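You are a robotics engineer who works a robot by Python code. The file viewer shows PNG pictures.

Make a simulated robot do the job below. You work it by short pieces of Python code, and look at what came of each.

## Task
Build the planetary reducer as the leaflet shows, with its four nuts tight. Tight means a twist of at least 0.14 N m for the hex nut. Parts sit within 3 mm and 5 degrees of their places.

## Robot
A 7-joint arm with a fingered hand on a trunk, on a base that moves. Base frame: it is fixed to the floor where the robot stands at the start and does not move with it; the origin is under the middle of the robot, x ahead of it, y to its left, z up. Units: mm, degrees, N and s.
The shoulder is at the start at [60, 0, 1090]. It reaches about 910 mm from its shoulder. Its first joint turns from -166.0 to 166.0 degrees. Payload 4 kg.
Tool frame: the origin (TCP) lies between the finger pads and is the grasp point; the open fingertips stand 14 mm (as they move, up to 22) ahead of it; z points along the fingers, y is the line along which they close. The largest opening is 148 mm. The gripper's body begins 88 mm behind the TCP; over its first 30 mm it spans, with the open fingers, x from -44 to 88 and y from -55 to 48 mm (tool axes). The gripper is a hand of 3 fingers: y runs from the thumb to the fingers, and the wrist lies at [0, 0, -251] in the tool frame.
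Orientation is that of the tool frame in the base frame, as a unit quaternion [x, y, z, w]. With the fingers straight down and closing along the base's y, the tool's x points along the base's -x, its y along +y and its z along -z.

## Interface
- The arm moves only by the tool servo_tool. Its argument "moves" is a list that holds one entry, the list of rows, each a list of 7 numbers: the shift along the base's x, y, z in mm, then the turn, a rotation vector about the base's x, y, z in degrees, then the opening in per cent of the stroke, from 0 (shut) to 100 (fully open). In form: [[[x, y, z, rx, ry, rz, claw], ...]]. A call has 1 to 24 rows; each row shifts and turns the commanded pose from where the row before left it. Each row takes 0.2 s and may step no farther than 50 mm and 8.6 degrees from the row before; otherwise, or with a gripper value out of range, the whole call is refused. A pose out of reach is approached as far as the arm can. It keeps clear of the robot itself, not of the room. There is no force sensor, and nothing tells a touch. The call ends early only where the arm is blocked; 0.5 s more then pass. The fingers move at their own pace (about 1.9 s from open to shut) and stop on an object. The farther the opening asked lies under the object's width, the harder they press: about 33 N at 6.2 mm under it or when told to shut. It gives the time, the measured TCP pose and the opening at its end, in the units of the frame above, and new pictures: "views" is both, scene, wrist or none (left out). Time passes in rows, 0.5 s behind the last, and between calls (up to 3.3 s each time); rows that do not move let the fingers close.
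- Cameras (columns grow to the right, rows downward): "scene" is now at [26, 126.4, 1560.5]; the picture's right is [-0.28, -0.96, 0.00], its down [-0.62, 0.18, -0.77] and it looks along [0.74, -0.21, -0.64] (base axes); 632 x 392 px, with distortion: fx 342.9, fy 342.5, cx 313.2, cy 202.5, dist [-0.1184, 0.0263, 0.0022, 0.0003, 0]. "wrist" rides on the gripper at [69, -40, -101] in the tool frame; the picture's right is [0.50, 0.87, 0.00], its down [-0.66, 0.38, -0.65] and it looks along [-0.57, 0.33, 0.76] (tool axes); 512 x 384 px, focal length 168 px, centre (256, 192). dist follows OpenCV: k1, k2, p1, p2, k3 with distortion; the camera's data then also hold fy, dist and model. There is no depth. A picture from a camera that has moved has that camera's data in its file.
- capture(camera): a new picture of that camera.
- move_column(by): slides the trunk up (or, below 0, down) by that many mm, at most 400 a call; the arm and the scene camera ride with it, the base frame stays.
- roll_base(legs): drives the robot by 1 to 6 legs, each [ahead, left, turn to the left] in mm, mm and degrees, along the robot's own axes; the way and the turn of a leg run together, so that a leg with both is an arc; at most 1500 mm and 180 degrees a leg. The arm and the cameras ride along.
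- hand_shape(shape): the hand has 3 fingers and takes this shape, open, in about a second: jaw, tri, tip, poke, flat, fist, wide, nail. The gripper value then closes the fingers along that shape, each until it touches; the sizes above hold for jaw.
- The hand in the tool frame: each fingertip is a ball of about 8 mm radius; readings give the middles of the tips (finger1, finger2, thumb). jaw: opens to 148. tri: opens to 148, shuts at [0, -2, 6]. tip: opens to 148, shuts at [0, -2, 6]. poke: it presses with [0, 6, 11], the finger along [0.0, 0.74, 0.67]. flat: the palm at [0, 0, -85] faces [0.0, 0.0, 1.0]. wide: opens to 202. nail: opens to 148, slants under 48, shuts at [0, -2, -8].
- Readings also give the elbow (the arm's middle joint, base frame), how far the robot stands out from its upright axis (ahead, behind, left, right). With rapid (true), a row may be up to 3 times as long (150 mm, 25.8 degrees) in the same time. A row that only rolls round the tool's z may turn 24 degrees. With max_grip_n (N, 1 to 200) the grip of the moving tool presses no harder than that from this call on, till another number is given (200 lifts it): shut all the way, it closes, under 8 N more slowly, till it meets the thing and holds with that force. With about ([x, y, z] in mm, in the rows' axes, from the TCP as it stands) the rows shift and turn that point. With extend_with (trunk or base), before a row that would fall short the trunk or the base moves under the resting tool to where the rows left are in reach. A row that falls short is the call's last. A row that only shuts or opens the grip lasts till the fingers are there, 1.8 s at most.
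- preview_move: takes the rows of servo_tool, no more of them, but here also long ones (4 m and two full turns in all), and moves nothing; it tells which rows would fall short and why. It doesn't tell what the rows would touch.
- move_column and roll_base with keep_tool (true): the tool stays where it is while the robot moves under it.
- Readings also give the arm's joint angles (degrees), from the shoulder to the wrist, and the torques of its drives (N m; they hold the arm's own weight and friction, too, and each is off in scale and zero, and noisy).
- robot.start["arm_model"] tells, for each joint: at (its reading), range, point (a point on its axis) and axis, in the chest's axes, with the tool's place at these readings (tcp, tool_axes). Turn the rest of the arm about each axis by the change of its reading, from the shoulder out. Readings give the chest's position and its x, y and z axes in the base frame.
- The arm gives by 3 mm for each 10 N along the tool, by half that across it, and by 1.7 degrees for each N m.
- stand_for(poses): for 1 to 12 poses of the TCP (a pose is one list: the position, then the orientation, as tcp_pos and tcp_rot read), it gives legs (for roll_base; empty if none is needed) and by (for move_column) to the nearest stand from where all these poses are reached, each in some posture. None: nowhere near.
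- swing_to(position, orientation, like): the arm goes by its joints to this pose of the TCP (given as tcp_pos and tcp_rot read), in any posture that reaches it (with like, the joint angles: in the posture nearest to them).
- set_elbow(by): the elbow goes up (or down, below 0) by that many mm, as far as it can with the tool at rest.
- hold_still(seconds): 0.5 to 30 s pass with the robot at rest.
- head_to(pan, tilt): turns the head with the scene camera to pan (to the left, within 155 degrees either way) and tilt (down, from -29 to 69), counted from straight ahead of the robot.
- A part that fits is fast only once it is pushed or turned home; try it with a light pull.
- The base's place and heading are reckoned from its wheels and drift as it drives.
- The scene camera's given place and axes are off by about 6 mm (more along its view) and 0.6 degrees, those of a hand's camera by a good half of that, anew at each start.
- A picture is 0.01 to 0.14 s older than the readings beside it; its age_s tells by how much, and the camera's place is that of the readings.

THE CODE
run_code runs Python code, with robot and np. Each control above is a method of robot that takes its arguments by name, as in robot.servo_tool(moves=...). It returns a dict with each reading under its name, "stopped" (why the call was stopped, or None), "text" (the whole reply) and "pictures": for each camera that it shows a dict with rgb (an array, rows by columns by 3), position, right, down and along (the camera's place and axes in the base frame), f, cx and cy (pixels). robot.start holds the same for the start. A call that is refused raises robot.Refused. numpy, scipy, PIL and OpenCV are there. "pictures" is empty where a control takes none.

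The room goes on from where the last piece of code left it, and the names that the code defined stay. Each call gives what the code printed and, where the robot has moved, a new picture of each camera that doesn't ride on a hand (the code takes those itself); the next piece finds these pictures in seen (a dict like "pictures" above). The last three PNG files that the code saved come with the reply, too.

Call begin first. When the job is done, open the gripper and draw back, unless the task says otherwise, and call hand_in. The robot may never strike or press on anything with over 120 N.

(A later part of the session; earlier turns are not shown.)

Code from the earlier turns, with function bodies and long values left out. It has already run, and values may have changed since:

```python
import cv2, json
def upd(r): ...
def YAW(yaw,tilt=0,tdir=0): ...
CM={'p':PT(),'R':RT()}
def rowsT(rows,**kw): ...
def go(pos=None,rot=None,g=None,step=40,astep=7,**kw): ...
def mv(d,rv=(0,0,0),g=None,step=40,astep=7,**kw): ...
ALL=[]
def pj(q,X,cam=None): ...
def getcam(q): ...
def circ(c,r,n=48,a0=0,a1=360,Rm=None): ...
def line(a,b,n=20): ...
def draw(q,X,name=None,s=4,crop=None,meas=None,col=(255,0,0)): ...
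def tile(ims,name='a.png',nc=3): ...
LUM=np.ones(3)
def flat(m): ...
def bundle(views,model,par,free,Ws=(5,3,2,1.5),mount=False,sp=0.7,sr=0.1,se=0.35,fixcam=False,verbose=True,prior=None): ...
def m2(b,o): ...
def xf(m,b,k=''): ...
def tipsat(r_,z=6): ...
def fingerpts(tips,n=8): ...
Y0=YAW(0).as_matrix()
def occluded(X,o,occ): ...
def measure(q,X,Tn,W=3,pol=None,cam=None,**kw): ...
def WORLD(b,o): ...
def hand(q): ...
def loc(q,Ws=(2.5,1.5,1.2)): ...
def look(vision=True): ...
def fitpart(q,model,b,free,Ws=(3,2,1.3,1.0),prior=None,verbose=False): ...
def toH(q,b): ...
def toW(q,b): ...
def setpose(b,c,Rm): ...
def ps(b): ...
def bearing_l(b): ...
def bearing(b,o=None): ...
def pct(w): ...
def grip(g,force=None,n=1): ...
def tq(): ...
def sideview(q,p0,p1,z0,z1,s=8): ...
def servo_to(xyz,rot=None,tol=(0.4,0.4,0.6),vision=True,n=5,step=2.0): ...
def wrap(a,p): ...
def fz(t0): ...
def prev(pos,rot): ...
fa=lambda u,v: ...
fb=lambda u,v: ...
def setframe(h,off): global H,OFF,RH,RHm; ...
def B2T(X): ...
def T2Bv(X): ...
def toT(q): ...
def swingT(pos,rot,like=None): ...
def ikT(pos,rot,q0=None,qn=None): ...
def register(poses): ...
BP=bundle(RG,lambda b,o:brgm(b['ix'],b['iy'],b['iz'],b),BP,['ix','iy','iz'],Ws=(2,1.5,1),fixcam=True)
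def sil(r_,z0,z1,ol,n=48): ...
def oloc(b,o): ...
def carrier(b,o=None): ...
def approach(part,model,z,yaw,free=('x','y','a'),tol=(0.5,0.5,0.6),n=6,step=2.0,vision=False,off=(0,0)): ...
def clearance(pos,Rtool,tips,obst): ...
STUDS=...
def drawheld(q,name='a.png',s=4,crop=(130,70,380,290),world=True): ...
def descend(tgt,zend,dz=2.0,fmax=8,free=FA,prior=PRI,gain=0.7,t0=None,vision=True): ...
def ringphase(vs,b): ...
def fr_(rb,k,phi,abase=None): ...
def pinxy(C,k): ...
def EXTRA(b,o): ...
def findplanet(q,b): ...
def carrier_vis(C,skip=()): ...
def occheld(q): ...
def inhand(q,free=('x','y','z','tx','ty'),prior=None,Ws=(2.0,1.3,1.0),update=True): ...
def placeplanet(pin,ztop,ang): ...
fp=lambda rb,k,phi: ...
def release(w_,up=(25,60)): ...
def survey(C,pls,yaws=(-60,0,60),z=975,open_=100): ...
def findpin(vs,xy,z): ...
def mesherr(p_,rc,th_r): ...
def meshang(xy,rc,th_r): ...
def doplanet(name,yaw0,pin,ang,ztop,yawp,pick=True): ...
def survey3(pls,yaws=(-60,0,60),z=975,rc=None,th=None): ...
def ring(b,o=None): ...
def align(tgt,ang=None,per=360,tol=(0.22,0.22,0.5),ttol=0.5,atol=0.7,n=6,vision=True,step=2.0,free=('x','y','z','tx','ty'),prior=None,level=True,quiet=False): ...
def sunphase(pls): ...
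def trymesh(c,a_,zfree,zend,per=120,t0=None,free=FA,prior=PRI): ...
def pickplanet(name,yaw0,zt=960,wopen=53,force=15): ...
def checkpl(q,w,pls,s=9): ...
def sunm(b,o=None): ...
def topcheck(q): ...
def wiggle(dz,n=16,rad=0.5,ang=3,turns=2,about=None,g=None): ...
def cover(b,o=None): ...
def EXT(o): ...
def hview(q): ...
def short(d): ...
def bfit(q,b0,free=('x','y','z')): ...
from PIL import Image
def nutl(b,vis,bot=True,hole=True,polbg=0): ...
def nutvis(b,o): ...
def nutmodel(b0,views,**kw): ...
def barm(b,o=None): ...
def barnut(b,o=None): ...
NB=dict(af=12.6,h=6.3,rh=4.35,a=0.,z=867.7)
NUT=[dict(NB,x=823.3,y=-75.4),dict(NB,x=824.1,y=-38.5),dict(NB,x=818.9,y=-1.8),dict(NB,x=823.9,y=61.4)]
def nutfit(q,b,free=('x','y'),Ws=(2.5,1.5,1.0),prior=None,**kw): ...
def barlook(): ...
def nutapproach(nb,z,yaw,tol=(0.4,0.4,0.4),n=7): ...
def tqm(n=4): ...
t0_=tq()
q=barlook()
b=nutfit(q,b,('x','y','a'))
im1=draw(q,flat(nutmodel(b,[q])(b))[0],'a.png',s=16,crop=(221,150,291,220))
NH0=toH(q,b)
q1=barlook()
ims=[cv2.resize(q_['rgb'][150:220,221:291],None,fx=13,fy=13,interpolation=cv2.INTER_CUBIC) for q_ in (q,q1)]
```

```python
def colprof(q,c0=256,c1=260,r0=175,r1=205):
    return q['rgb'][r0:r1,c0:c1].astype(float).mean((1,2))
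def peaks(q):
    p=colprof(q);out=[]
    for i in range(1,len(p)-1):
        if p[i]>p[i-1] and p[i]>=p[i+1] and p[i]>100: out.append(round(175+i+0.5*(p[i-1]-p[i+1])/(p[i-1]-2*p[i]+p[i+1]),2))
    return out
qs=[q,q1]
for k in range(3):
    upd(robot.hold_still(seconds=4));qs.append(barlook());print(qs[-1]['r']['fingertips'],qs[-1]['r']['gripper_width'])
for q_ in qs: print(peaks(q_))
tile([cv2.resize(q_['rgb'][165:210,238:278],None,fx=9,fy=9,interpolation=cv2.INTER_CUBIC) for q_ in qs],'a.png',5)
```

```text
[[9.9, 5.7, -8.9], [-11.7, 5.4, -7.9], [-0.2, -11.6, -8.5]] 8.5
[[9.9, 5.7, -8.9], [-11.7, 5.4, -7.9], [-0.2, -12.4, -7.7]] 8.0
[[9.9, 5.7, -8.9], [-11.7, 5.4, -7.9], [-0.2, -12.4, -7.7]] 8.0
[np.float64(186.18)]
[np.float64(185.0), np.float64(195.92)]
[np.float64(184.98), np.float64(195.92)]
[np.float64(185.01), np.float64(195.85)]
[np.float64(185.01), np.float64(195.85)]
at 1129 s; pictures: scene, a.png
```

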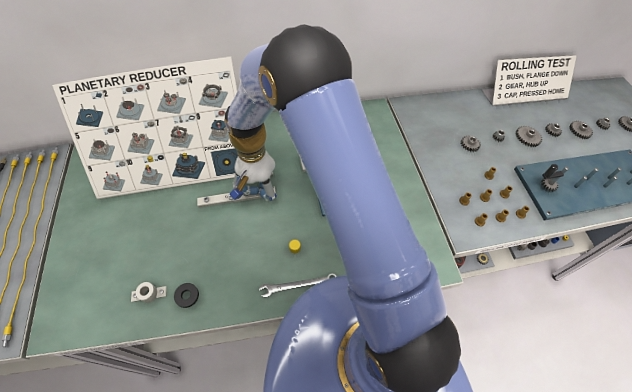

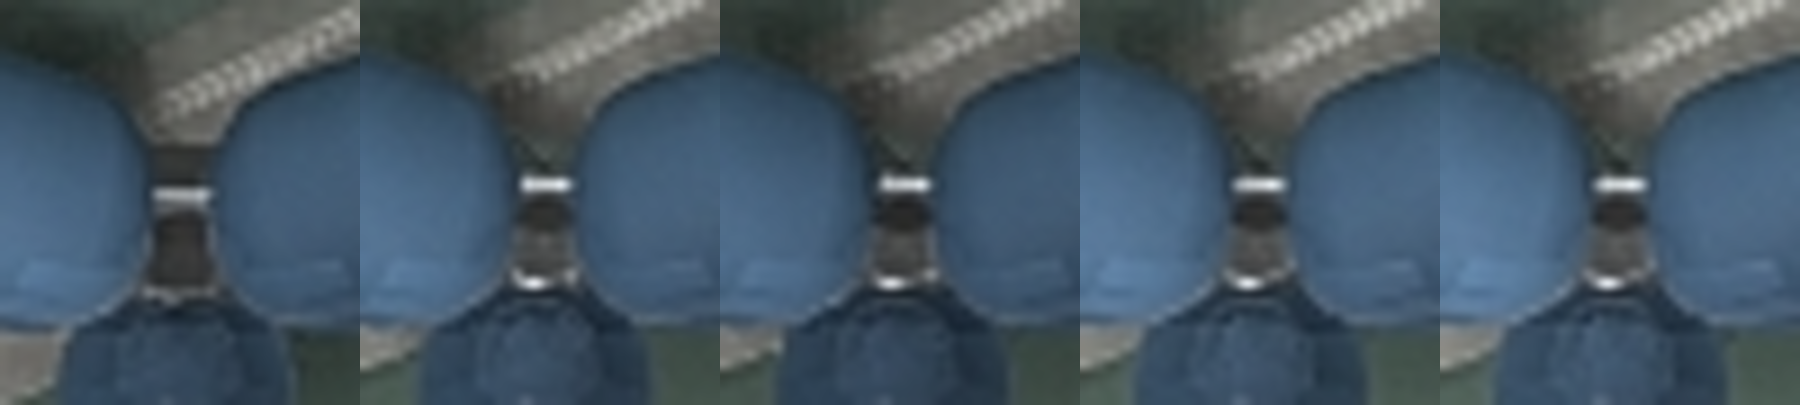

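```python
cand=[(i,q_) for i,q_ in enumerate(ALL) if q_['cam']=='wrist' and 'sd' in q_ and 'fit' in q_ and 900<q_['r']['clock']<1060]
for i,q_ in cand: 
    t,Rh=hand(q_);print(i,round(q_['r']['clock']),t.round(0),round(np.degrees(np.arctan2(Rh[1,0],Rh[0,0]))),q_['r']['gripper_width'],end=' | ')
print()
for k,s_ in enumerate(STUDS[:2]):
    dirc=np.degrees(np.arctan2(-301-s_[1],817.7-s_[0]))
    for nm,tips,z in (('nail closed top',tipsat(11.5,-8),948),('nail open top',tipsat(17.5,-8),948),('nail closed end',tipsat(11.5,-8),935.8),('nail open end',tipsat(17.5,-8),935.8),('tri closed top',tipsat(13,6),956),('tri closed end',tipsat(13,6),949.8),('tri open end',tipsat(18,6),949.8)):
        print(nm,[clearance([s_[0],s_[1],z],YAW(dirc+d),tips,[(817.7,-301,10,930,989),(817.7,-301,27.7,930,951.2)]).round(1).tolist() for d in (0,15,20,25,30,40)])
    break
```

```text
544 905 [ 817. -302. 1025.] -60 146.2 | 545 908 [ 819. -300. 1025.] 0 146.2 | 546 910 [ 815. -302. 1025.] 60 146.2 | 560 931 [ 819. -302. 1043.] 2 50.9 | 561 931 [ 819. -302. 1043.] 2 50.9 | 562 932 [ 815. -302. 1017.] 2 50.9 | 563 933 [ 816. -302. 1018.] 2 50.9 | 564 933 [ 816. -302. 1018.] 2 50.9 | 565 934 [ 816. -302. 1013.] 2 50.9 | 566 937 [ 815. -304. 1008.] 2 50.5 | 567 939 [ 817. -302. 1002.] 2 50.4 | 568 939 [ 817. -302. 1002.] 2 50.4 | 569 942 [ 817. -303.  992.] 2 50.4 | 570 946 [ 817. -303.  983.] 2 50.7 | 571 948 [ 817. -302.  975.] 2 50.4 | 572 948 [ 817. -302.  975.] 2 50.4 | 573 949 [ 816. -303.  974.] 1 50.4 | 574 950 [ 816. -302.  973.] 1 50.4 | 575 950 [ 817. -303.  972.] 1 50.3 | 576 950 [ 817. -303.  972.] 1 50.3 | 577 952 [ 816. -304.  968.] 1 50.3 | 578 953 [ 817. -303.  965.] 1 50.4 | 579 955 [ 817. -302.  961.] 1 50.4 | 580 955 [ 817. -302.  961.] 1 50.4 | 581 957 [ 817. -303.  957.] 1 50.3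 | 582 959 [ 817. -303.  952.] 1 50.3 | 583 960 [ 817. -303.  950.] 1 50.5 | 584 960 [ 817. -303.  950.] 1 50.5 | 585 965 [ 817. -300. 1020.] 0 106.1 | 586 968 [ 818. -302. 1022.] -60 147.9 | 587 970 [ 816. -301. 1022.] -120 147.9 | 588 972 [ 818. -302. 1022.] -180 147.9 | 589 975 [ 816. -300. 1022.] -90 147.9 | 590 980 [ 818. -300. 1023.] 60 147.9 | 598 997 [ 818. -300. 1029.] 0 39.0 | 599 999 [ 818. -301. 1014.] 0 39.0 | 600 1000 [ 817. -302. 1014.] 0 39.0 | 601 1000 [ 817. -302. 1014.] 0 39.0 | 602 1001 [ 817. -302. 1007.] 0 39.0 | 603 1002 [ 817. -302. 1006.] 0 39.0 | 604 1002 [ 818. -301. 1005.] 0 38.7 | 605 1003 [ 817. -301. 1006.] 0 38.7 | 606 1003 [ 818. -301. 1006.] 0 38.7 | 607 1004 [ 817. -301. 1006.] 0 38.7 | 608 1004 [ 817. -301. 1006.] 0 38.7 | 609 1005 [ 817. -300. 1004.] 0 38.7 | 610 1006 [ 817. -302.  999.] 0 38.8 | 611 1008 [ 817. -301.  996.] 0 38.8 | 612 1008 [ 817. -301.  996.] 0 38.8 | 613 1011 [ 818. -301.  987.] 0 38.8 | 614 1014 [ 816. -301.  977.] 0 38.8 | 615 1017 [ 817. -301.  970.] 0 38.8 | 616 1017 [ 817. -301.  970.] 0 38.8 | 617 1018 [ 817. -301.  968.] 0 38.8 | 618 1018 [ 817. -301.  968.] 0 38.8 | 619 1018 [ 816. -301.  966.] 0 38.8 | 620 1019 [ 817. -300.  966.] 0 39.2 | 621 1020 [ 817. -301.  965.] 0 39.2 | 622 1024 [ 818. -302. 1020.] 0 93.8 | 623 1027 [ 817. -301. 1018.] -60 147.1 | 624 1029 [ 817. -300. 1021.] -120 147.1 | 625 1031 [ 817. -304. 1019.] 180 147.1 | 626 1034 [ 818. -300. 1019.] -90 147.1 | 627 1039 [ 818. -301. 1021.] 60 147.1 | 628 1039 [ 818. -301. 1021.] 60 147.1 | 629 1042 [ 818. -301. 1021.] 60 23.9 | 630 1044 [ 818. -300. 1010.] 60 24.4 | 631 1044 [ 818. -301. 1010.] 60 24.4 | 632 1045 [ 817. -301. 1009.] 60 24.4 | 633 1045 [ 818. -300. 1010.] 60 24.4 | 634 1046 [ 818. -301. 1010.] 60 24.4 | 635 1047 [ 817. -302.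  985.] 60 24.4 | 636 1048 [ 818. -301.  979.] 60 24.4 | 637 1049 [ 818. -301.  979.] 60 24.4 | 638 1049 [ 818. -300.  980.] 60 24.4 | 639 1050 [ 817. -301.  980.] 60 24.4 | 640 1050 [ 818. -302.  979.] 60 24.4 | 641 1051 [ 818. -302.  978.] 60 24.4 | 642 1052 [ 819. -301.  977.] 60 24.4 | 643 1053 [ 818. -301.  976.] 60 24.4 | 644 1054 [ 818. -300.  975.] 60 24.2 | 645 1054 [ 818. -301.  974.] 60 23.2 | 646 1055 [ 818. -302.  972.] 60 23.2 | 647 1057 [ 817. -301.  987.] 60 67.6 | 648 1059 [ 818. -301.  987.] -31 67.6 | 
nail closed top [[-5.6, 6.3], [0.9, 7.4], [5.0, 8.3], [9.4, 9.5], [14.0, 11.0], [23.2, 14.8]]
nail open top [[-7.8, 3.8], [-0.9, 4.8], [3.8, 5.6], [8.6, 6.9], [13.6, 8.5], [23.3, 13.0]]
nail closed end [[-9.2, -2.4], [-0.8, -0.4], [3.7, 1.0], [8.5, 2.9], [13.4, 5.0], [23.1, 10.1]]
nail open end [[-12.9, -6.8], [-2.2, -4.2], [2.9, -2.6], [8.1, -0.5], [13.4, 2.2], [23.3, 8.3]]
tri closed top [[4.1, 12.2], [7.8, 13.2], [10.5, 13.9], [13.6, 14.8], [17.0, 15.8], [24.3, 18.4]]
tri closed end [[1.0, 8.5], [5.4, 9.6], [8.4, 10.5], [11.9, 11.6], [15.6, 12.9], [23.5, 16.0]]
tri open end [[-1.6, 5.2], [3.6, 6.5], [7.0, 7.5], [10.8, 8.8], [14.8, 10.4], [23.3, 14.0]]
at 1129 s; pictures: none, as the robot has not moved
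```

```python
def studm(b,o=None):
    c=np.array([b['x'],b['y']]);d=c-np.array(o[:2]);d/=np.linalg.norm(d);p=np.array([-d[1],d[0]])*b['r']
    z0,z1=b['z']-9,b['z']-1.5
    a0=np.degrees(np.arctan2(d[1],d[0]))
    return [line([*(c+p),z1],[*(c+p),z0],6)+(0*LUM,'l'),line([*(c-p),z0],[*(c-p),z1],6)+(0*LUM,'r'),circ([*c,b['z']],b['rt'],7,a0-65,a0+65)+(-LUM,'t')]
vsS=[ALL[i] for i in (586,587,588,589,590,623,624,625,626,627,647,648)]
SD=[];ims=[]
for k,s_ in enumerate(STUDS):
    for q_ in vsS: q_['occ']=[(817.5,-301,11,930,989.5),(817.5,-301,28,930,951.5)]
    b=dict(x=s_[0],y=s_[1],z=946.9,r=4.0,rt=3.6)
    b=bundle(vsS,studm,b,['x','y','z','r','rt'],Ws=(1.8,1.3,1.0),fixcam=True);SD.append(b);print('   was',s_[0].round(2),s_[1].round(2))
    for q_ in vsS[5:10]:
        u,v=pj(q_,np.array([b['x'],b['y'],942]));u=int(u);v=int(v)
        ims.append(draw(q_,flat(studm(b,getcam(q_)[0]))[0],None,s=14,crop=(u-13,v-13,u+13,v+13)))
tile(ims,'a.png',5)
```

```text
x=864.24(0.07) y=-251.61(0.07) z=946.00(0.44) r=3.76(0.06) rt=3.27(0.15) | n,med [16.33  0.19]
   was 864.04 -251.69
x=767.65(0.06) y=-254.20(0.06) z=946.37(0.37) r=3.11(0.06) rt=3.26(0.12) | n,med [17.17  0.21]
   was 767.68 -254.23
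x=770.07(0.07) y=-350.46(0.11) z=946.58(0.43) r=3.60(0.07) rt=3.09(0.17) | n,med [18.25  0.31]
   was 770.22 -350.59
x=866.50(0.07) y=-347.92(0.07) z=946.66(0.43) r=3.91(0.05) rt=3.17(0.21) | n,med [17.67  0.14]
   was 866.58 -348.05
at 1129 s; pictures: a.png
```

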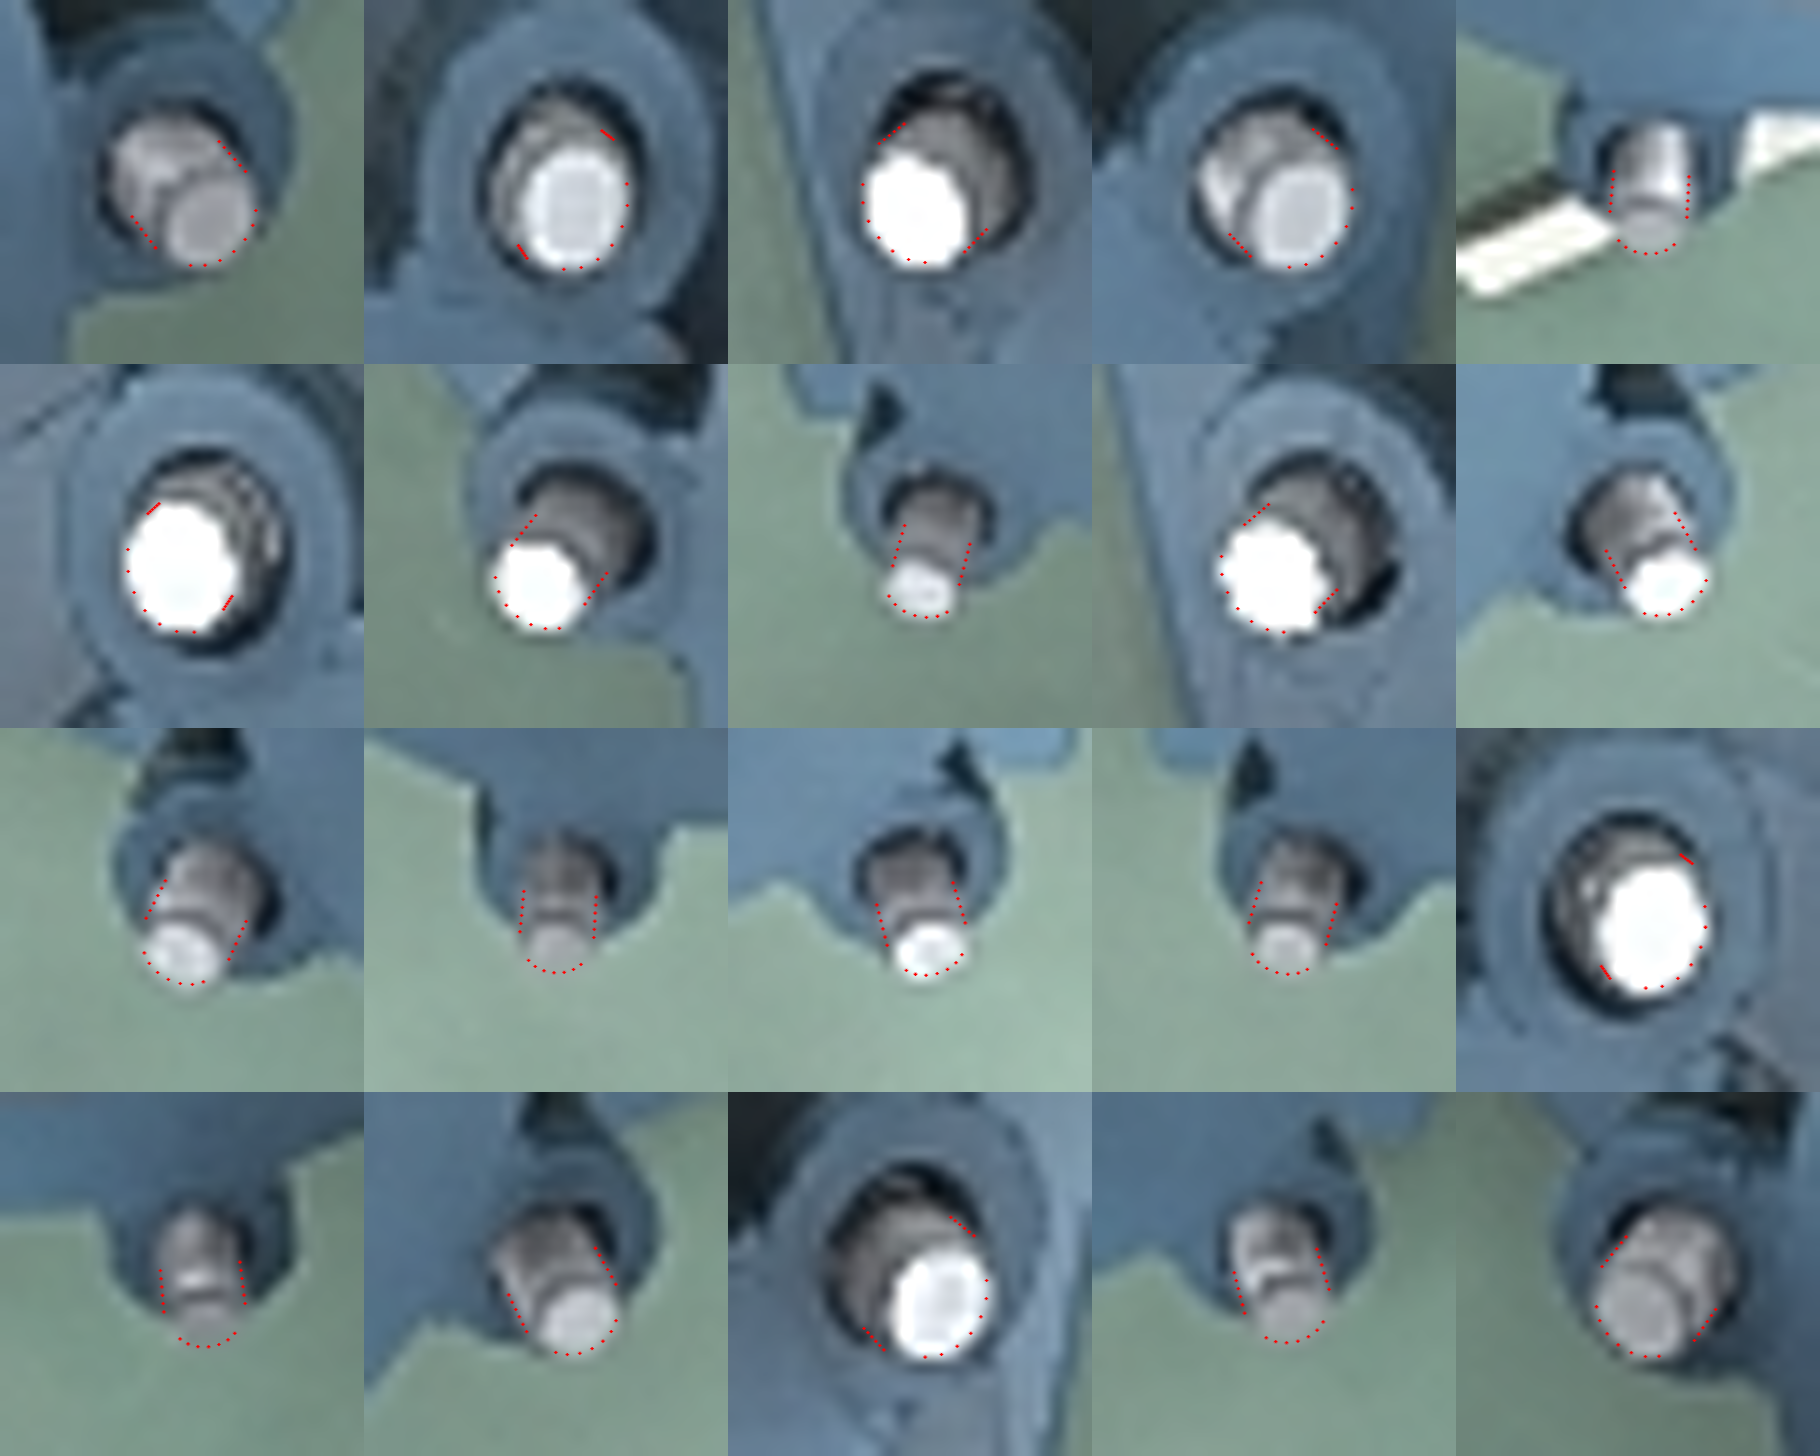

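```python
SXY=[np.array([(b['x']+s_[0])/2,(b['y']+s_[1])/2]) for b,s_ in zip(SD,STUDS)]
DIRC=[np.degrees(np.arctan2(-301-s_[1],817.6-s_[0])) for s_ in SXY];print(SXY,DIRC)
mv([0,0,24],step=8)
mv([0,0,110],step=14)
go([*SXY[1],1000],YAW(46.5),step=18,astep=7)
go([*SXY[1],975],YAW(46.5),step=8)
q=look();print(CM['p'],q['sd'],q['D'],peaks(q))
q=servo_to([*SXY[1],960],YAW(46.5),tol=(0.5,0.5,1),n=3);print(CM['p'],q['sd'],q['D'],peaks(q),q['r']['text'].split('\n')[9])
X=flat(WORLD(BP,getcam(q)[0]))[0]
draw(q,X,'a.png',s=3.5,crop=(0,0,512,384));
```

```text
[array([ 864.14, -251.65]), array([ 767.67, -254.21]), array([ 770.14, -350.52]), array([ 866.54, -347.99])] [np.float64(-133.32551128964985), np.float64(-43.13673184313592), np.float64(46.22081047933036), np.float64(136.16627319979997)]
[ 766.63 -252.24  975.97] [0.1  0.09 0.14 0.04 0.04 0.04] [-0.34 -0.09 -0.01 -0.01  0.02 -0.01] [np.float64(177.63), np.float64(187.5), np.float64(188.61)]
[ 767.96 -254.18  960.98] [0.09 0.08 0.13 0.04 0.04 0.04] [ 0.26  0.25  0.01 -0.   -0.   -0.01] [np.float64(187.49), np.float64(188.59)] joints allow a turn about the tool's z of: [330.0, -120.0]
at 1138 s; pictures: scene, a.png
```

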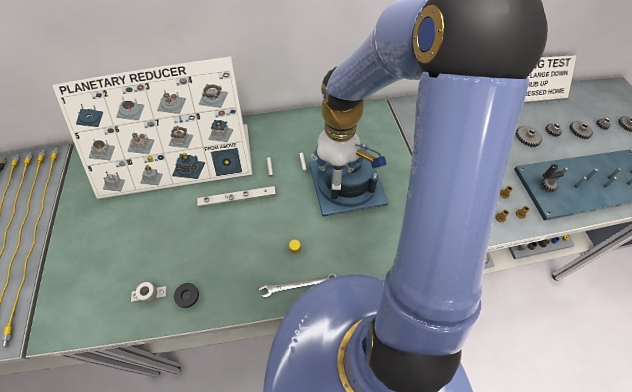

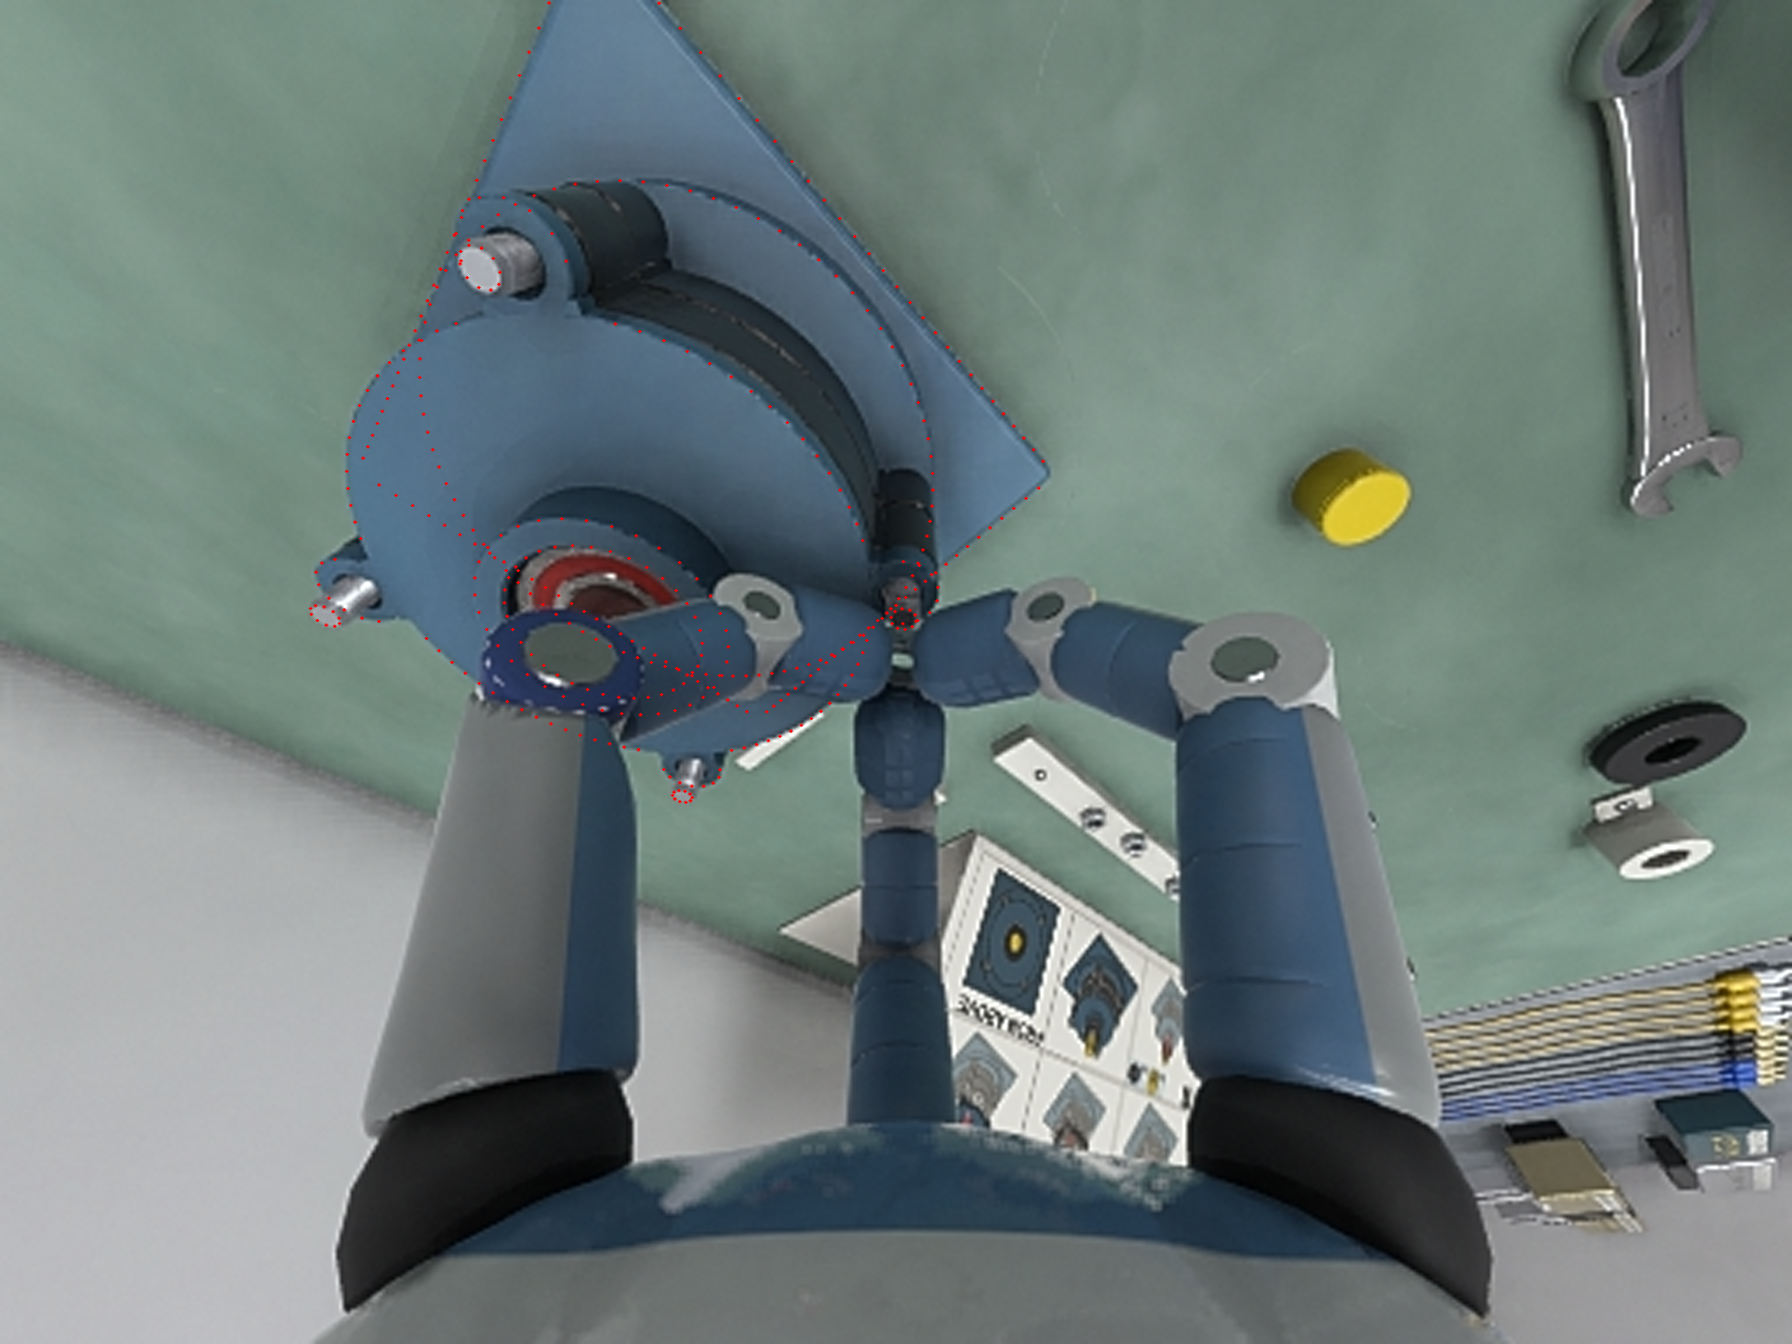

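```python
NH=dict(NH0);NH.update(z=4.6,tx=0,ty=0,a=30.)
ims=[]
for q_ in (qs[-1],ALL[-3],q):
    h=hview(q_)
    X=flat(nutmodel(NH,[h])(NH))[0]
    ims.append(draw(h,X,None,s=16,crop=(238,160,278,210)))
    ims.append(cv2.resize((np.clip(q_['rgb'][160:210,238:278]/130.,0,1)*255).astype(np.uint8),None,fx=16,fy=16,interpolation=cv2.INTER_CUBIC))
tile(ims[0::2]+ims[1::2],'a.png',3)
print(q['r']['fingertips'],q['r']['gripper_width'])
```

```text
[[10.2, 4.8, -9.1], [-11.1, 6.4, -8.5], [-0.2, -12.4, -7.7]] 8.4
at 1138 s; pictures: a.png
```

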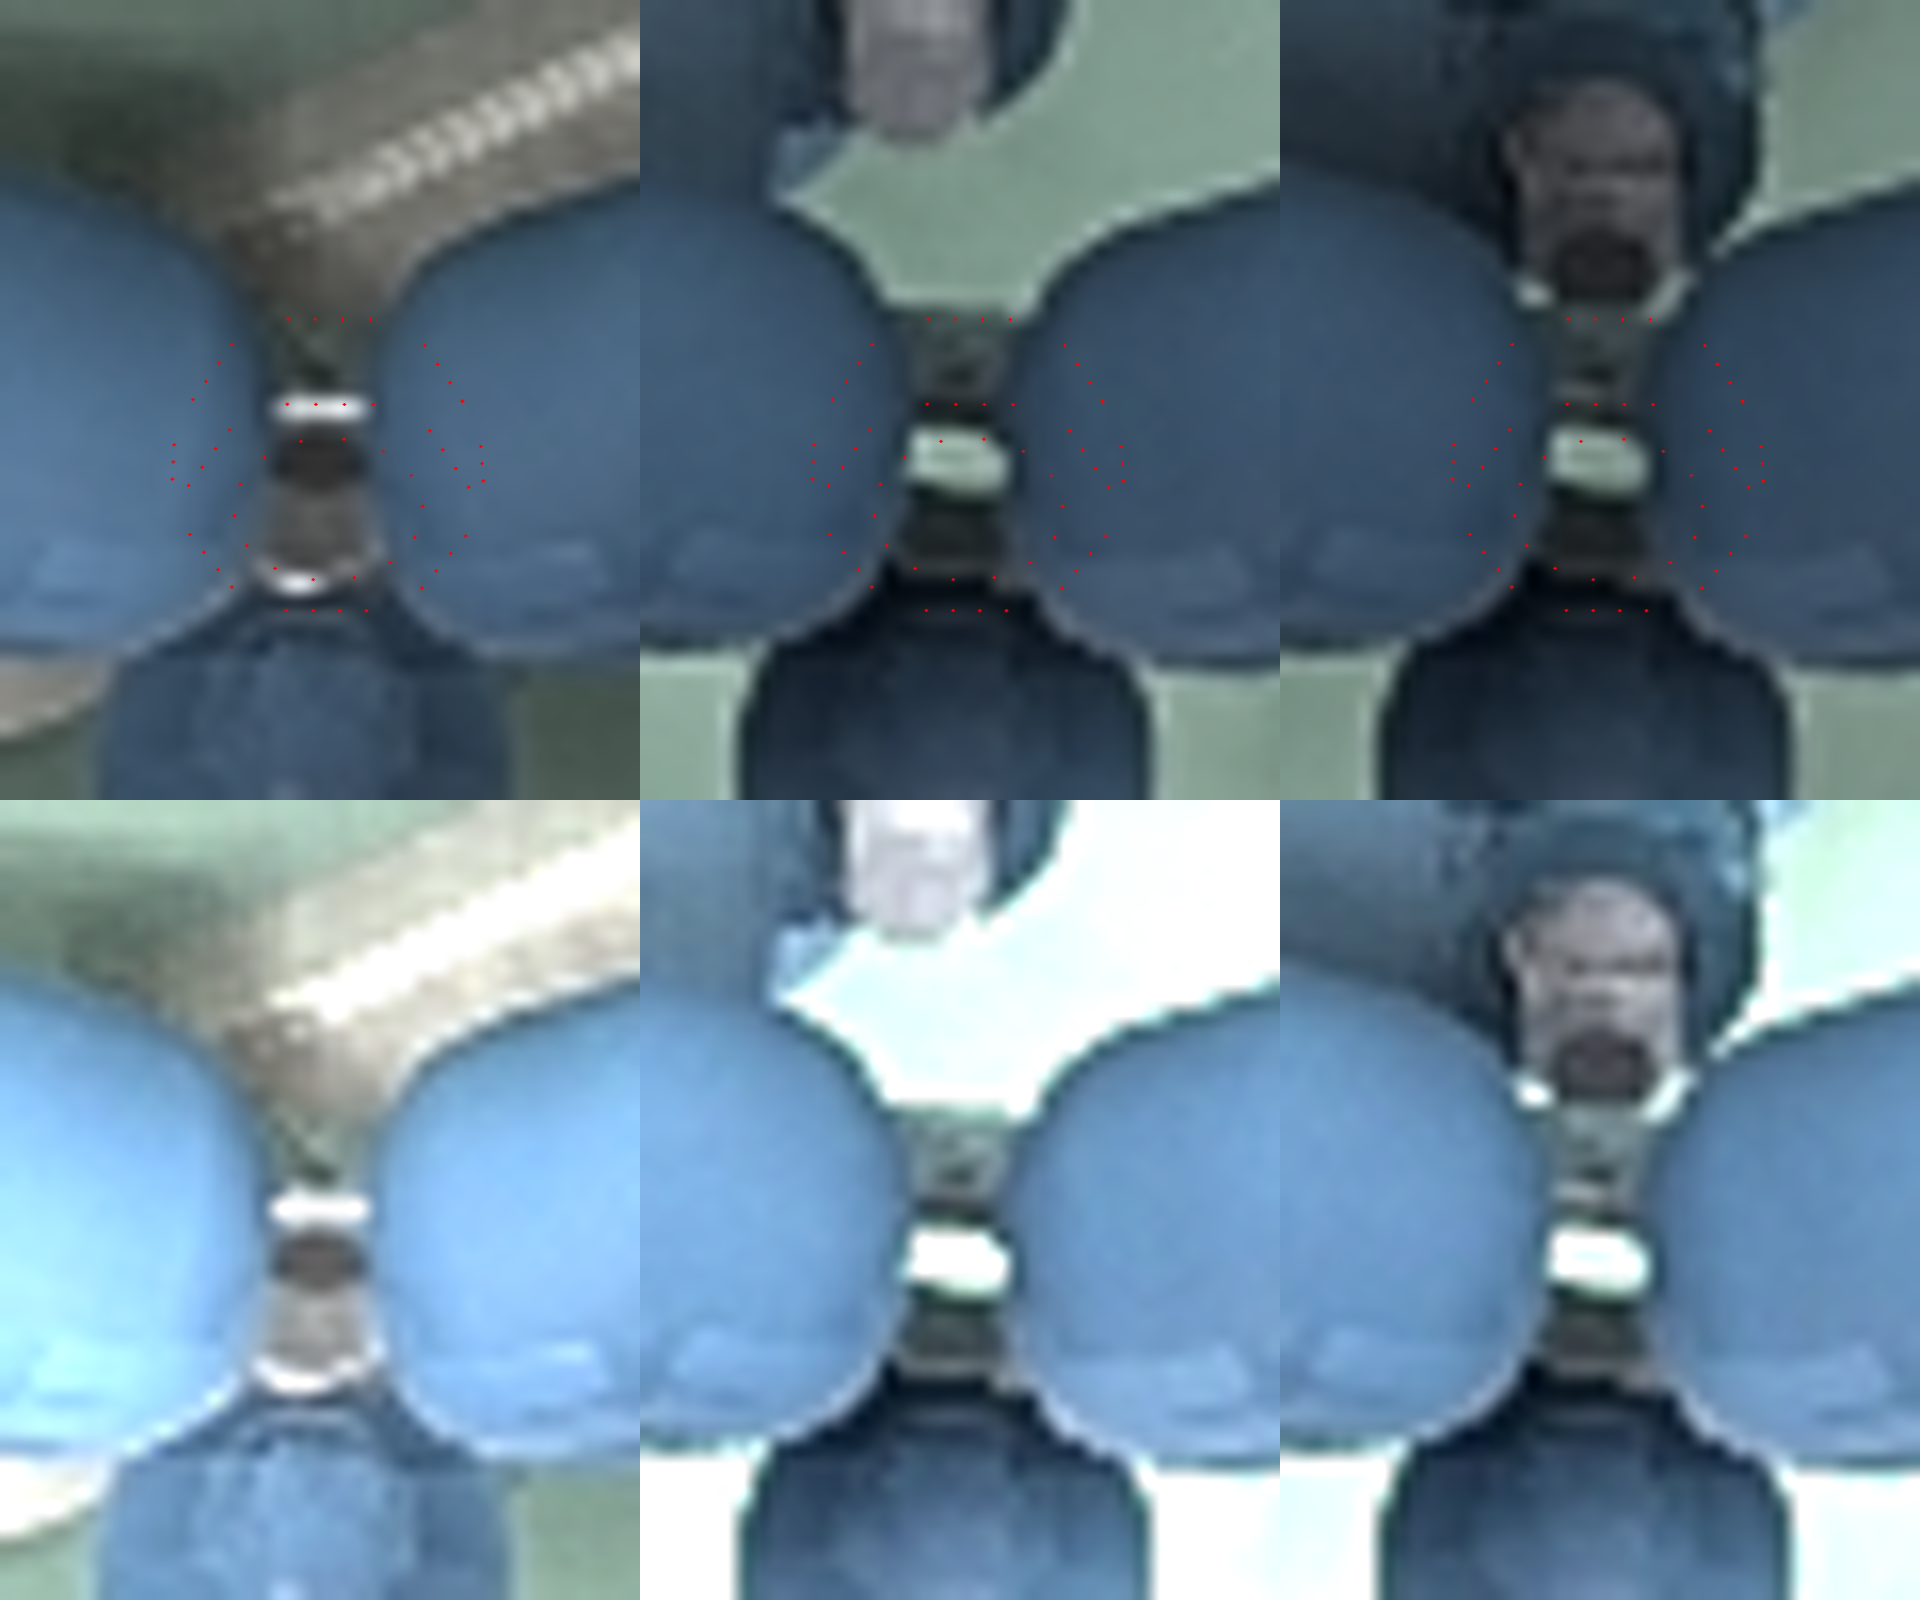

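```python
def nutcrop(q,s=10,gain=150.): return cv2.resize((np.clip(q['rgb'][158:210,238:278]/gain,0,1)*255).astype(np.uint8),None,fx=s,fy=s,interpolation=cv2.INTER_CUBIC)
OFF=np.array([-0.07,0.34,0])
def tcpfor(k,q): 
    t,Rh=hand(q);return SXY[k]-(Rh@OFF)[:2]
q=look();q=servo_to([*tcpfor(1,q),951.5],YAW(46.5),tol=(0.3,0.3,0.8),n=6,step=1.5);print(CM['p'],tcpfor(1,q))
t0_=tq();ims=[nutcrop(q,8)]
for k in range(8):
    e=(tcpfor(1,q)-CM['p'][:2])*0.5
    mv([e[0],e[1],-1.0],step=0.6);q=look();f=fz(t0_);ims.append(nutcrop(q,8))
    print((CM['p'][:2]-tcpfor(1,q)).round(2),CM['p'][2].round(2),f[:3].round(1),q['r']['fingertips'],q['r']['gripper_width'])
    if f[2]>3.5 or CM['p'][2]<944.5: break
tile(ims,'a.png',5)
```

```text
[ 767.43 -254.28  950.88] [ 767.96 -254.4 ]
[-0.4   0.25] 949.59 [-0.7 -0.1 -0.3] [[11.2, 6.0, -8.4], [-11.2, 6.2, -9.7], [-0.2, -12.5, -9.8]] 8.8
[-0.41  0.22] 949.63 [-0.6 -0.  -0.9] [[11.2, 6.0, -8.4], [-11.2, 6.2, -9.7], [-0.2, -12.5, -9.8]] 8.8
[-0.24  0.21] 948.42 [-0.6  0.1  0.4] [[11.2, 6.0, -8.4], [-11.2, 6.2, -9.7], [-0.2, -12.5, -9.8]] 8.8
[0.5  0.14] 947.17 [-0.9  0.4  0.4] [[11.2, 6.0, -8.4], [-11.2, 6.2, -9.7], [-0.2, -12.5, -9.8]] 8.9
[0.45 0.29] 945.84 [-0.6  0.1  0.5] [[11.2, 6.0, -8.4], [-11.2, 6.2, -9.7], [-0.2, -12.5, -9.8]] 8.9
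[0.73 0.02] 944.6 [-2.8  0.9  0.6] [[10.5, 5.8, -8.8], [-10.5, 6.7, -8.2], [-0.3, -11.3, -9.2]] 8.8
[0.4 0.3] 944.19 [-0.3  0.8 -1.1] [[10.5, 5.8, -8.8], [-10.5, 6.7, -8.2], [-0.5, -11.6, -8.0]] 8.2
at 1147 s; pictures: scene, a.png
```

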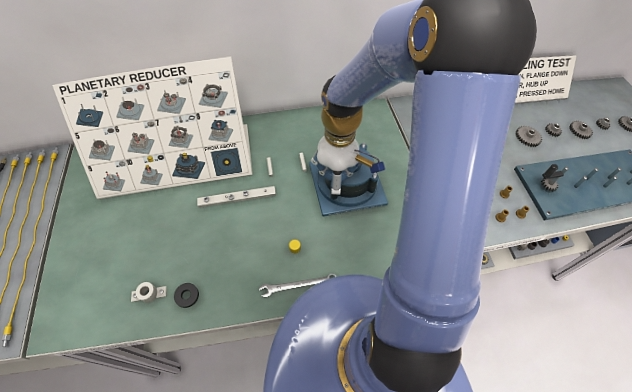

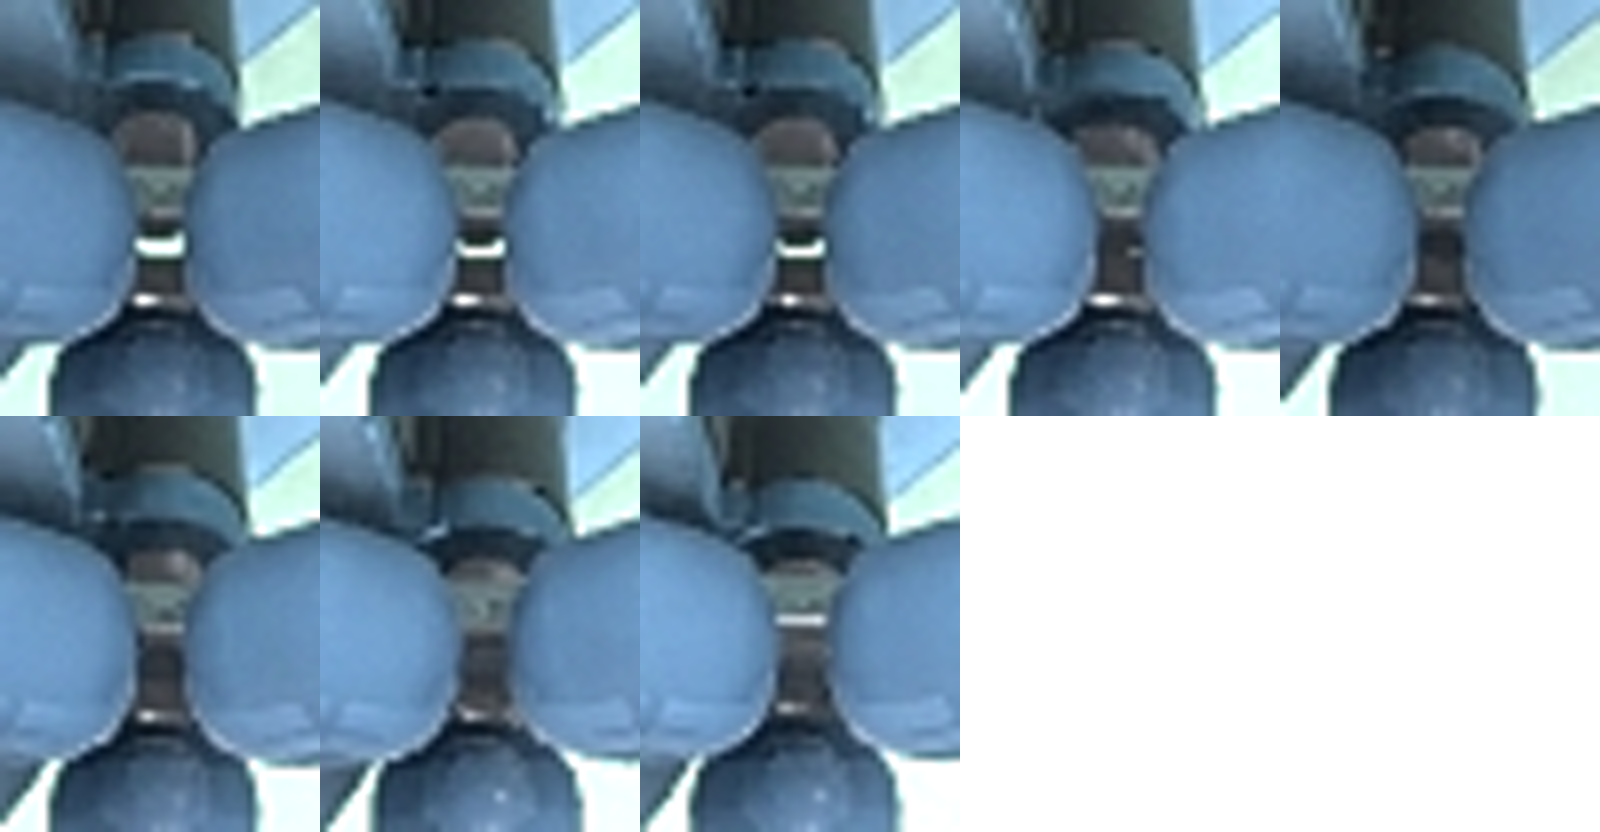

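```python
ims=[nutcrop(q,8)]
for k in range(5):
    e=(tcpfor(1,q)-CM['p'][:2])*0.5
    mv([e[0],e[1],-0.8],step=0.6);q=look();f=fz(t0_);ims.append(nutcrop(q,8))
    print((CM['p'][:2]-tcpfor(1,q)).round(2),CM['p'][2].round(2),f[:3].round(1),q['r']['fingertips'],q['r']['gripper_width'])
    if f[2]>3 or CM['p'][2]<940.5: break
tile(ims,'a.png',6)
```

```text
[-0.32  0.14] 943.88 [ 0.1 -0.1  1.9] [[10.2, 5.6, -8.9], [-11.1, 6.7, -9.0], [-0.5, -11.6, -8.0]] 8.3
[-0.27  0.14] 943.87 [-2.   0.1  3.3] [[10.2, 5.6, -8.9], [-11.1, 6.7, -9.0], [-0.6, -10.8, -7.4]] 8.3
at 1149 s; pictures: scene, a.png
```

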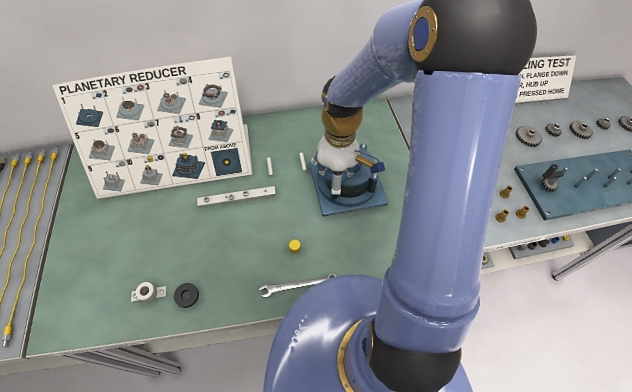

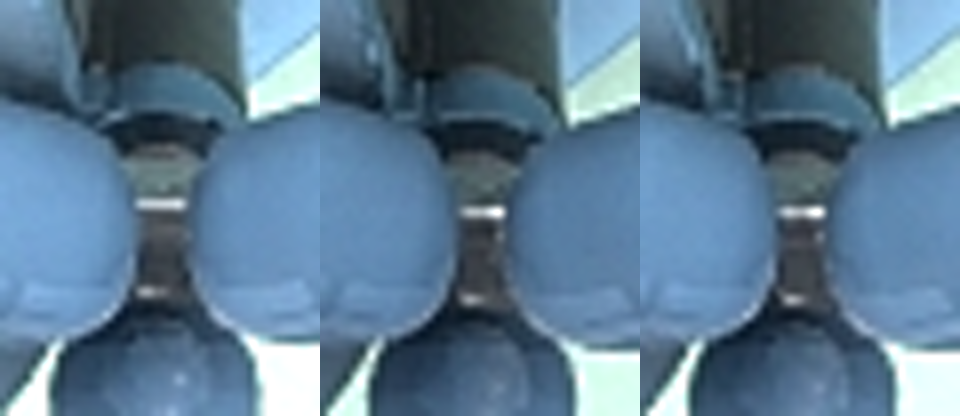

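```python
mv([0,0,-0.2],[0,0,-60],astep=8)
q=look();f=fz(t0_);print((CM['p'][:2]-SXY[1]).round(2),CM['p'][2].round(2),f.round(2),tq()[6],t0_[6],q['r']['fingertips'],q['r']['gripper_width'])
im0=nutcrop(q,12)
grip(pct(24),200,2)
q=look();print(CM['p'])
b=dict(NB,x=SXY[1][0],y=SXY[1][1],z=947,a=-13.5+30)
b=nutfit(q,b,('z','a'),hole=False);print(ps(b))
im1=draw(q,flat(nutmodel(b,[q])(b))[0],None,s=12,crop=(228,158,288,210))
Image.fromarray(np.hstack([im0,im1])).save('a.png')
```

```text
[ 0.18 -0.03] 943.21 [ 0.26  3.26  2.54 -0.64  0.06  0.01] -0.01 0.01 [[10.2, 5.6, -8.9], [-11.1, 6.7, -9.0], [-0.6, -10.8, -7.4]] 8.4
grip 23.4 [[17.3, 10.4, -8.3], [-17.2, 11.0, -7.8], [0.2, -20.5, -7.7]]
[ 767.93 -254.52  942.01]
xyz 767.67 -254.21 946.69 tilt 0.00 0.00 a 16.30
at 1152 s; pictures: scene, a.png
```

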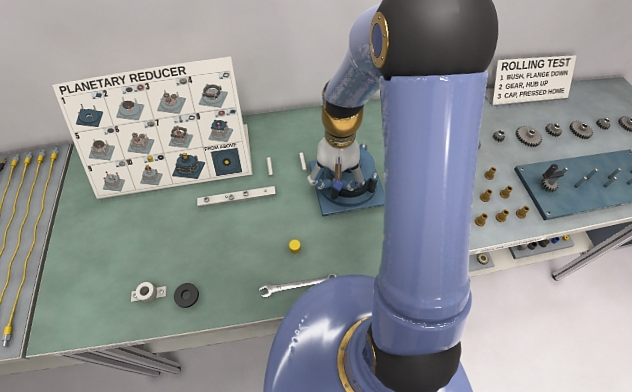

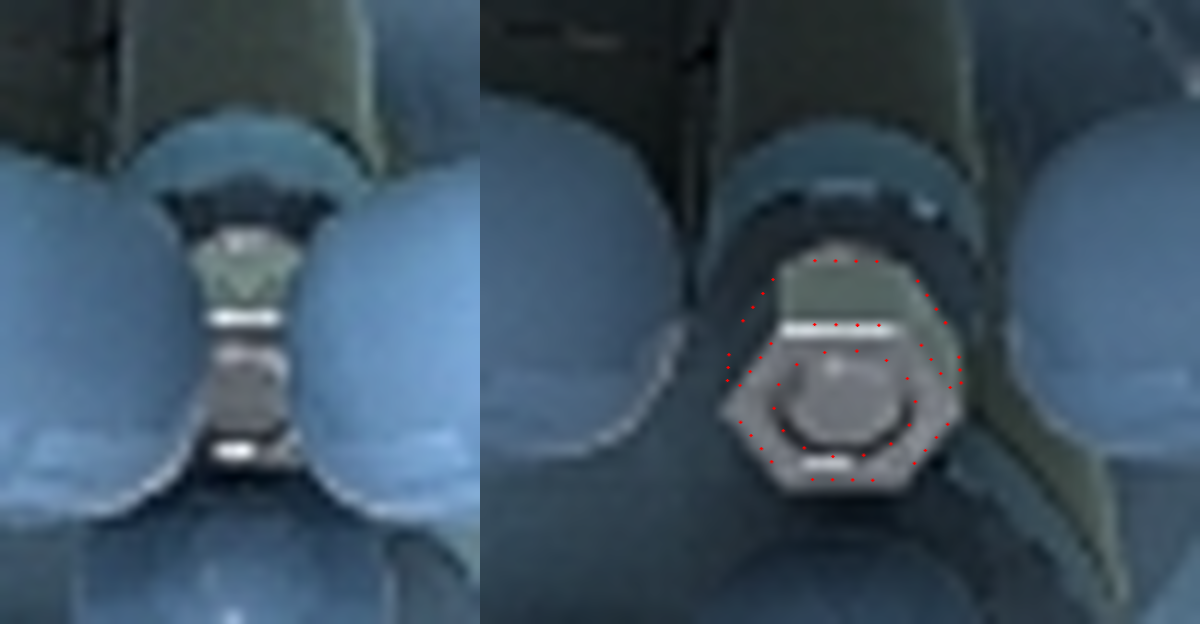

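```python
def nuttop(b,o=None):
    R_=b['af']/np.sqrt(3);V=[np.array([R_*np.cos(np.radians(60*k)),R_*np.sin(np.radians(60*k)),0]) for k in range(7)]
    return xf([line(V[k]*0.88+V[k+1]*0.12,V[k]*0.12+V[k+1]*0.88,5)+(-LUM,'t') for k in range(6)],b)
def nutmeas(q,k,z0,a0=None):
    "height and angle of the nut on stud k from the edges of its top face"
    best=None;m0=q.get('mask');q['mask']=np.zeros(q['rgb'].shape[:2],np.uint8) if q['r']['gripper_width']>17 else m0
    for a_ in ((a0,) if a0 is not None else (0,15,30,45)):
        b=dict(x=SXY[k][0],y=SXY[k][1],z=z0,a=float(a_),af=13.2)
        b=fitpart(q,nuttop,b,['z','a','af'],Ws=(2.0,1.4,1.0),prior={'af':0.3,'a':30})
        r,w,_=q['_r'];sc=(w/(1+(r/0.35)**2)).sum()
        if best is None or sc>best[0]: best=(sc,b)
    q['mask']=m0
    if m0 is None: del q['mask']
    best[1]['sc']=best[0];return best[1]
def yawnow(): 
    Rh=CM['R'].as_matrix()@Y0.T;return np.degrees(np.arctan2(Rh[1,0],Rh[0,0]))
def nutpic(q,b,s=7):
    u,v=pj(q,np.array([b['x'],b['y'],b['z']]));u=int(u);v=int(v)
    q2=dict(q);q2['rgb']=(np.clip(q['rgb']/170.,0,1)*255).astype(np.uint8)
    return draw(q2,flat(nuttop(b))[0],None,s=s,crop=(u-22,v-24,u+22,v+16))
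WOPEN=20
def ready(k,yaw,z,tol=(0.6,0.6,0.5),n=3):
    "open fingers round the nut, at this yaw and height"
    go([*SXY[k],z],YAW(yaw),astep=8,step=3)
    for i in range(n+1):
        q=look();e=np.array([*SXY[k],z])-CM['p'];er=(YAW(yaw)*CM['R'].inv()).as_rotvec(degrees=True)
        if (np.abs(e)<tol).all() or i==n: break
        mv(0.7*e,0.7*er,step=2)
    return q,e
def stroke(k,nb,y0,F=8,ang=60,zt=None):
    z=max(936.6,nb['z']-10) if zt is None else zt
    q,e=ready(k,y0,z);nb=nutmeas(q,k,nb['z'],nb['a']);t0=tq()
    r=rowsT([[0,0,0,0,0,0,0]]*2,max_grip_n=F);w1=r['gripper_width'];t1=tq()
    r=mv([0,0,-1.25*ang/360*(z>936.7)],[0,0,-ang],astep=8);t2=tq();f=fz(t0);w2=r['gripper_width'];tips=np.array(r['fingertips'])
    rowsT([[0,0,0,0,0,0,pct(WOPEN)]]*1,max_grip_n=200)
    q2=look();nb2=nutmeas(q2,k,nb['z']-0.2,nb['a']-ang)
    print('e',e.round(1),'nut z %.2f a %.1f -> z %.2f a %.1f (sc %.0f %.0f) | w %.1f %.1f T7 %.2f %.2f %.2f F'%(nb['z'],nb['a'],nb2['z'],nb2['a'],nb['sc'],nb2['sc'],w1,w2,t0[6],t1[6],t2[6]),f[:3].round(0),'r',np.hypot(tips[:,0],tips[:,1]).round(0))
    return nb2,q,q2,nb
nb=nutmeas(q,1,947);print(ps(nb),nb['af'],nb['sc'])
rowsT([[0,0,0,0,0,0,pct(WOPEN)]])
ims=[nutpic(q,nb)]
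for i in range(4):
    nb,qa_,qb_,nb0=stroke(1,nb,46.5);ims+=[nutpic(qa_,nb0),nutpic(qb_,nb)]
tile(ims,'a.png',5)
```

```text
xyz 767.67 -254.21 947.04 tilt 0.00 0.00 a 17.50 13.178968640640267 22.920026251984417
e [ 0.3  0.  -0.2] nut z 946.86 a 16.8 -> z 946.79 a -38.4 (sc 17 25) | w 9.6 8.8 T7 -0.03 0.03 0.05 F [ 1.  4. -2.] r [12. 12. 13.]
e [0.6 0.2 0.4] nut z 946.71 a -39.5 -> z 946.54 a -99.7 (sc 18 24) | w 9.4 9.3 T7 0.04 0.04 0.06 F [ 1.  2. -3.] r [12. 13. 12.]
e [ 0.5 -0.   0.4] nut z 946.62 a -100.7 -> z 946.45 a -158.1 (sc 17 24) | w 9.8 9.4 T7 0.08 0.03 0.00 F [-1.  2. -6.] r [12. 12. 13.]
e [ 0.  -0.   0.1] nut z 946.52 a -159.0 -> z 945.95 a -216.9 (sc 15 24) | w 9.1 9.0 T7 -0.03 0.02 0.02 F [-1.  2. -3.] r [13. 13. 13.]
at 1184 s; pictures: scene, a.png
```

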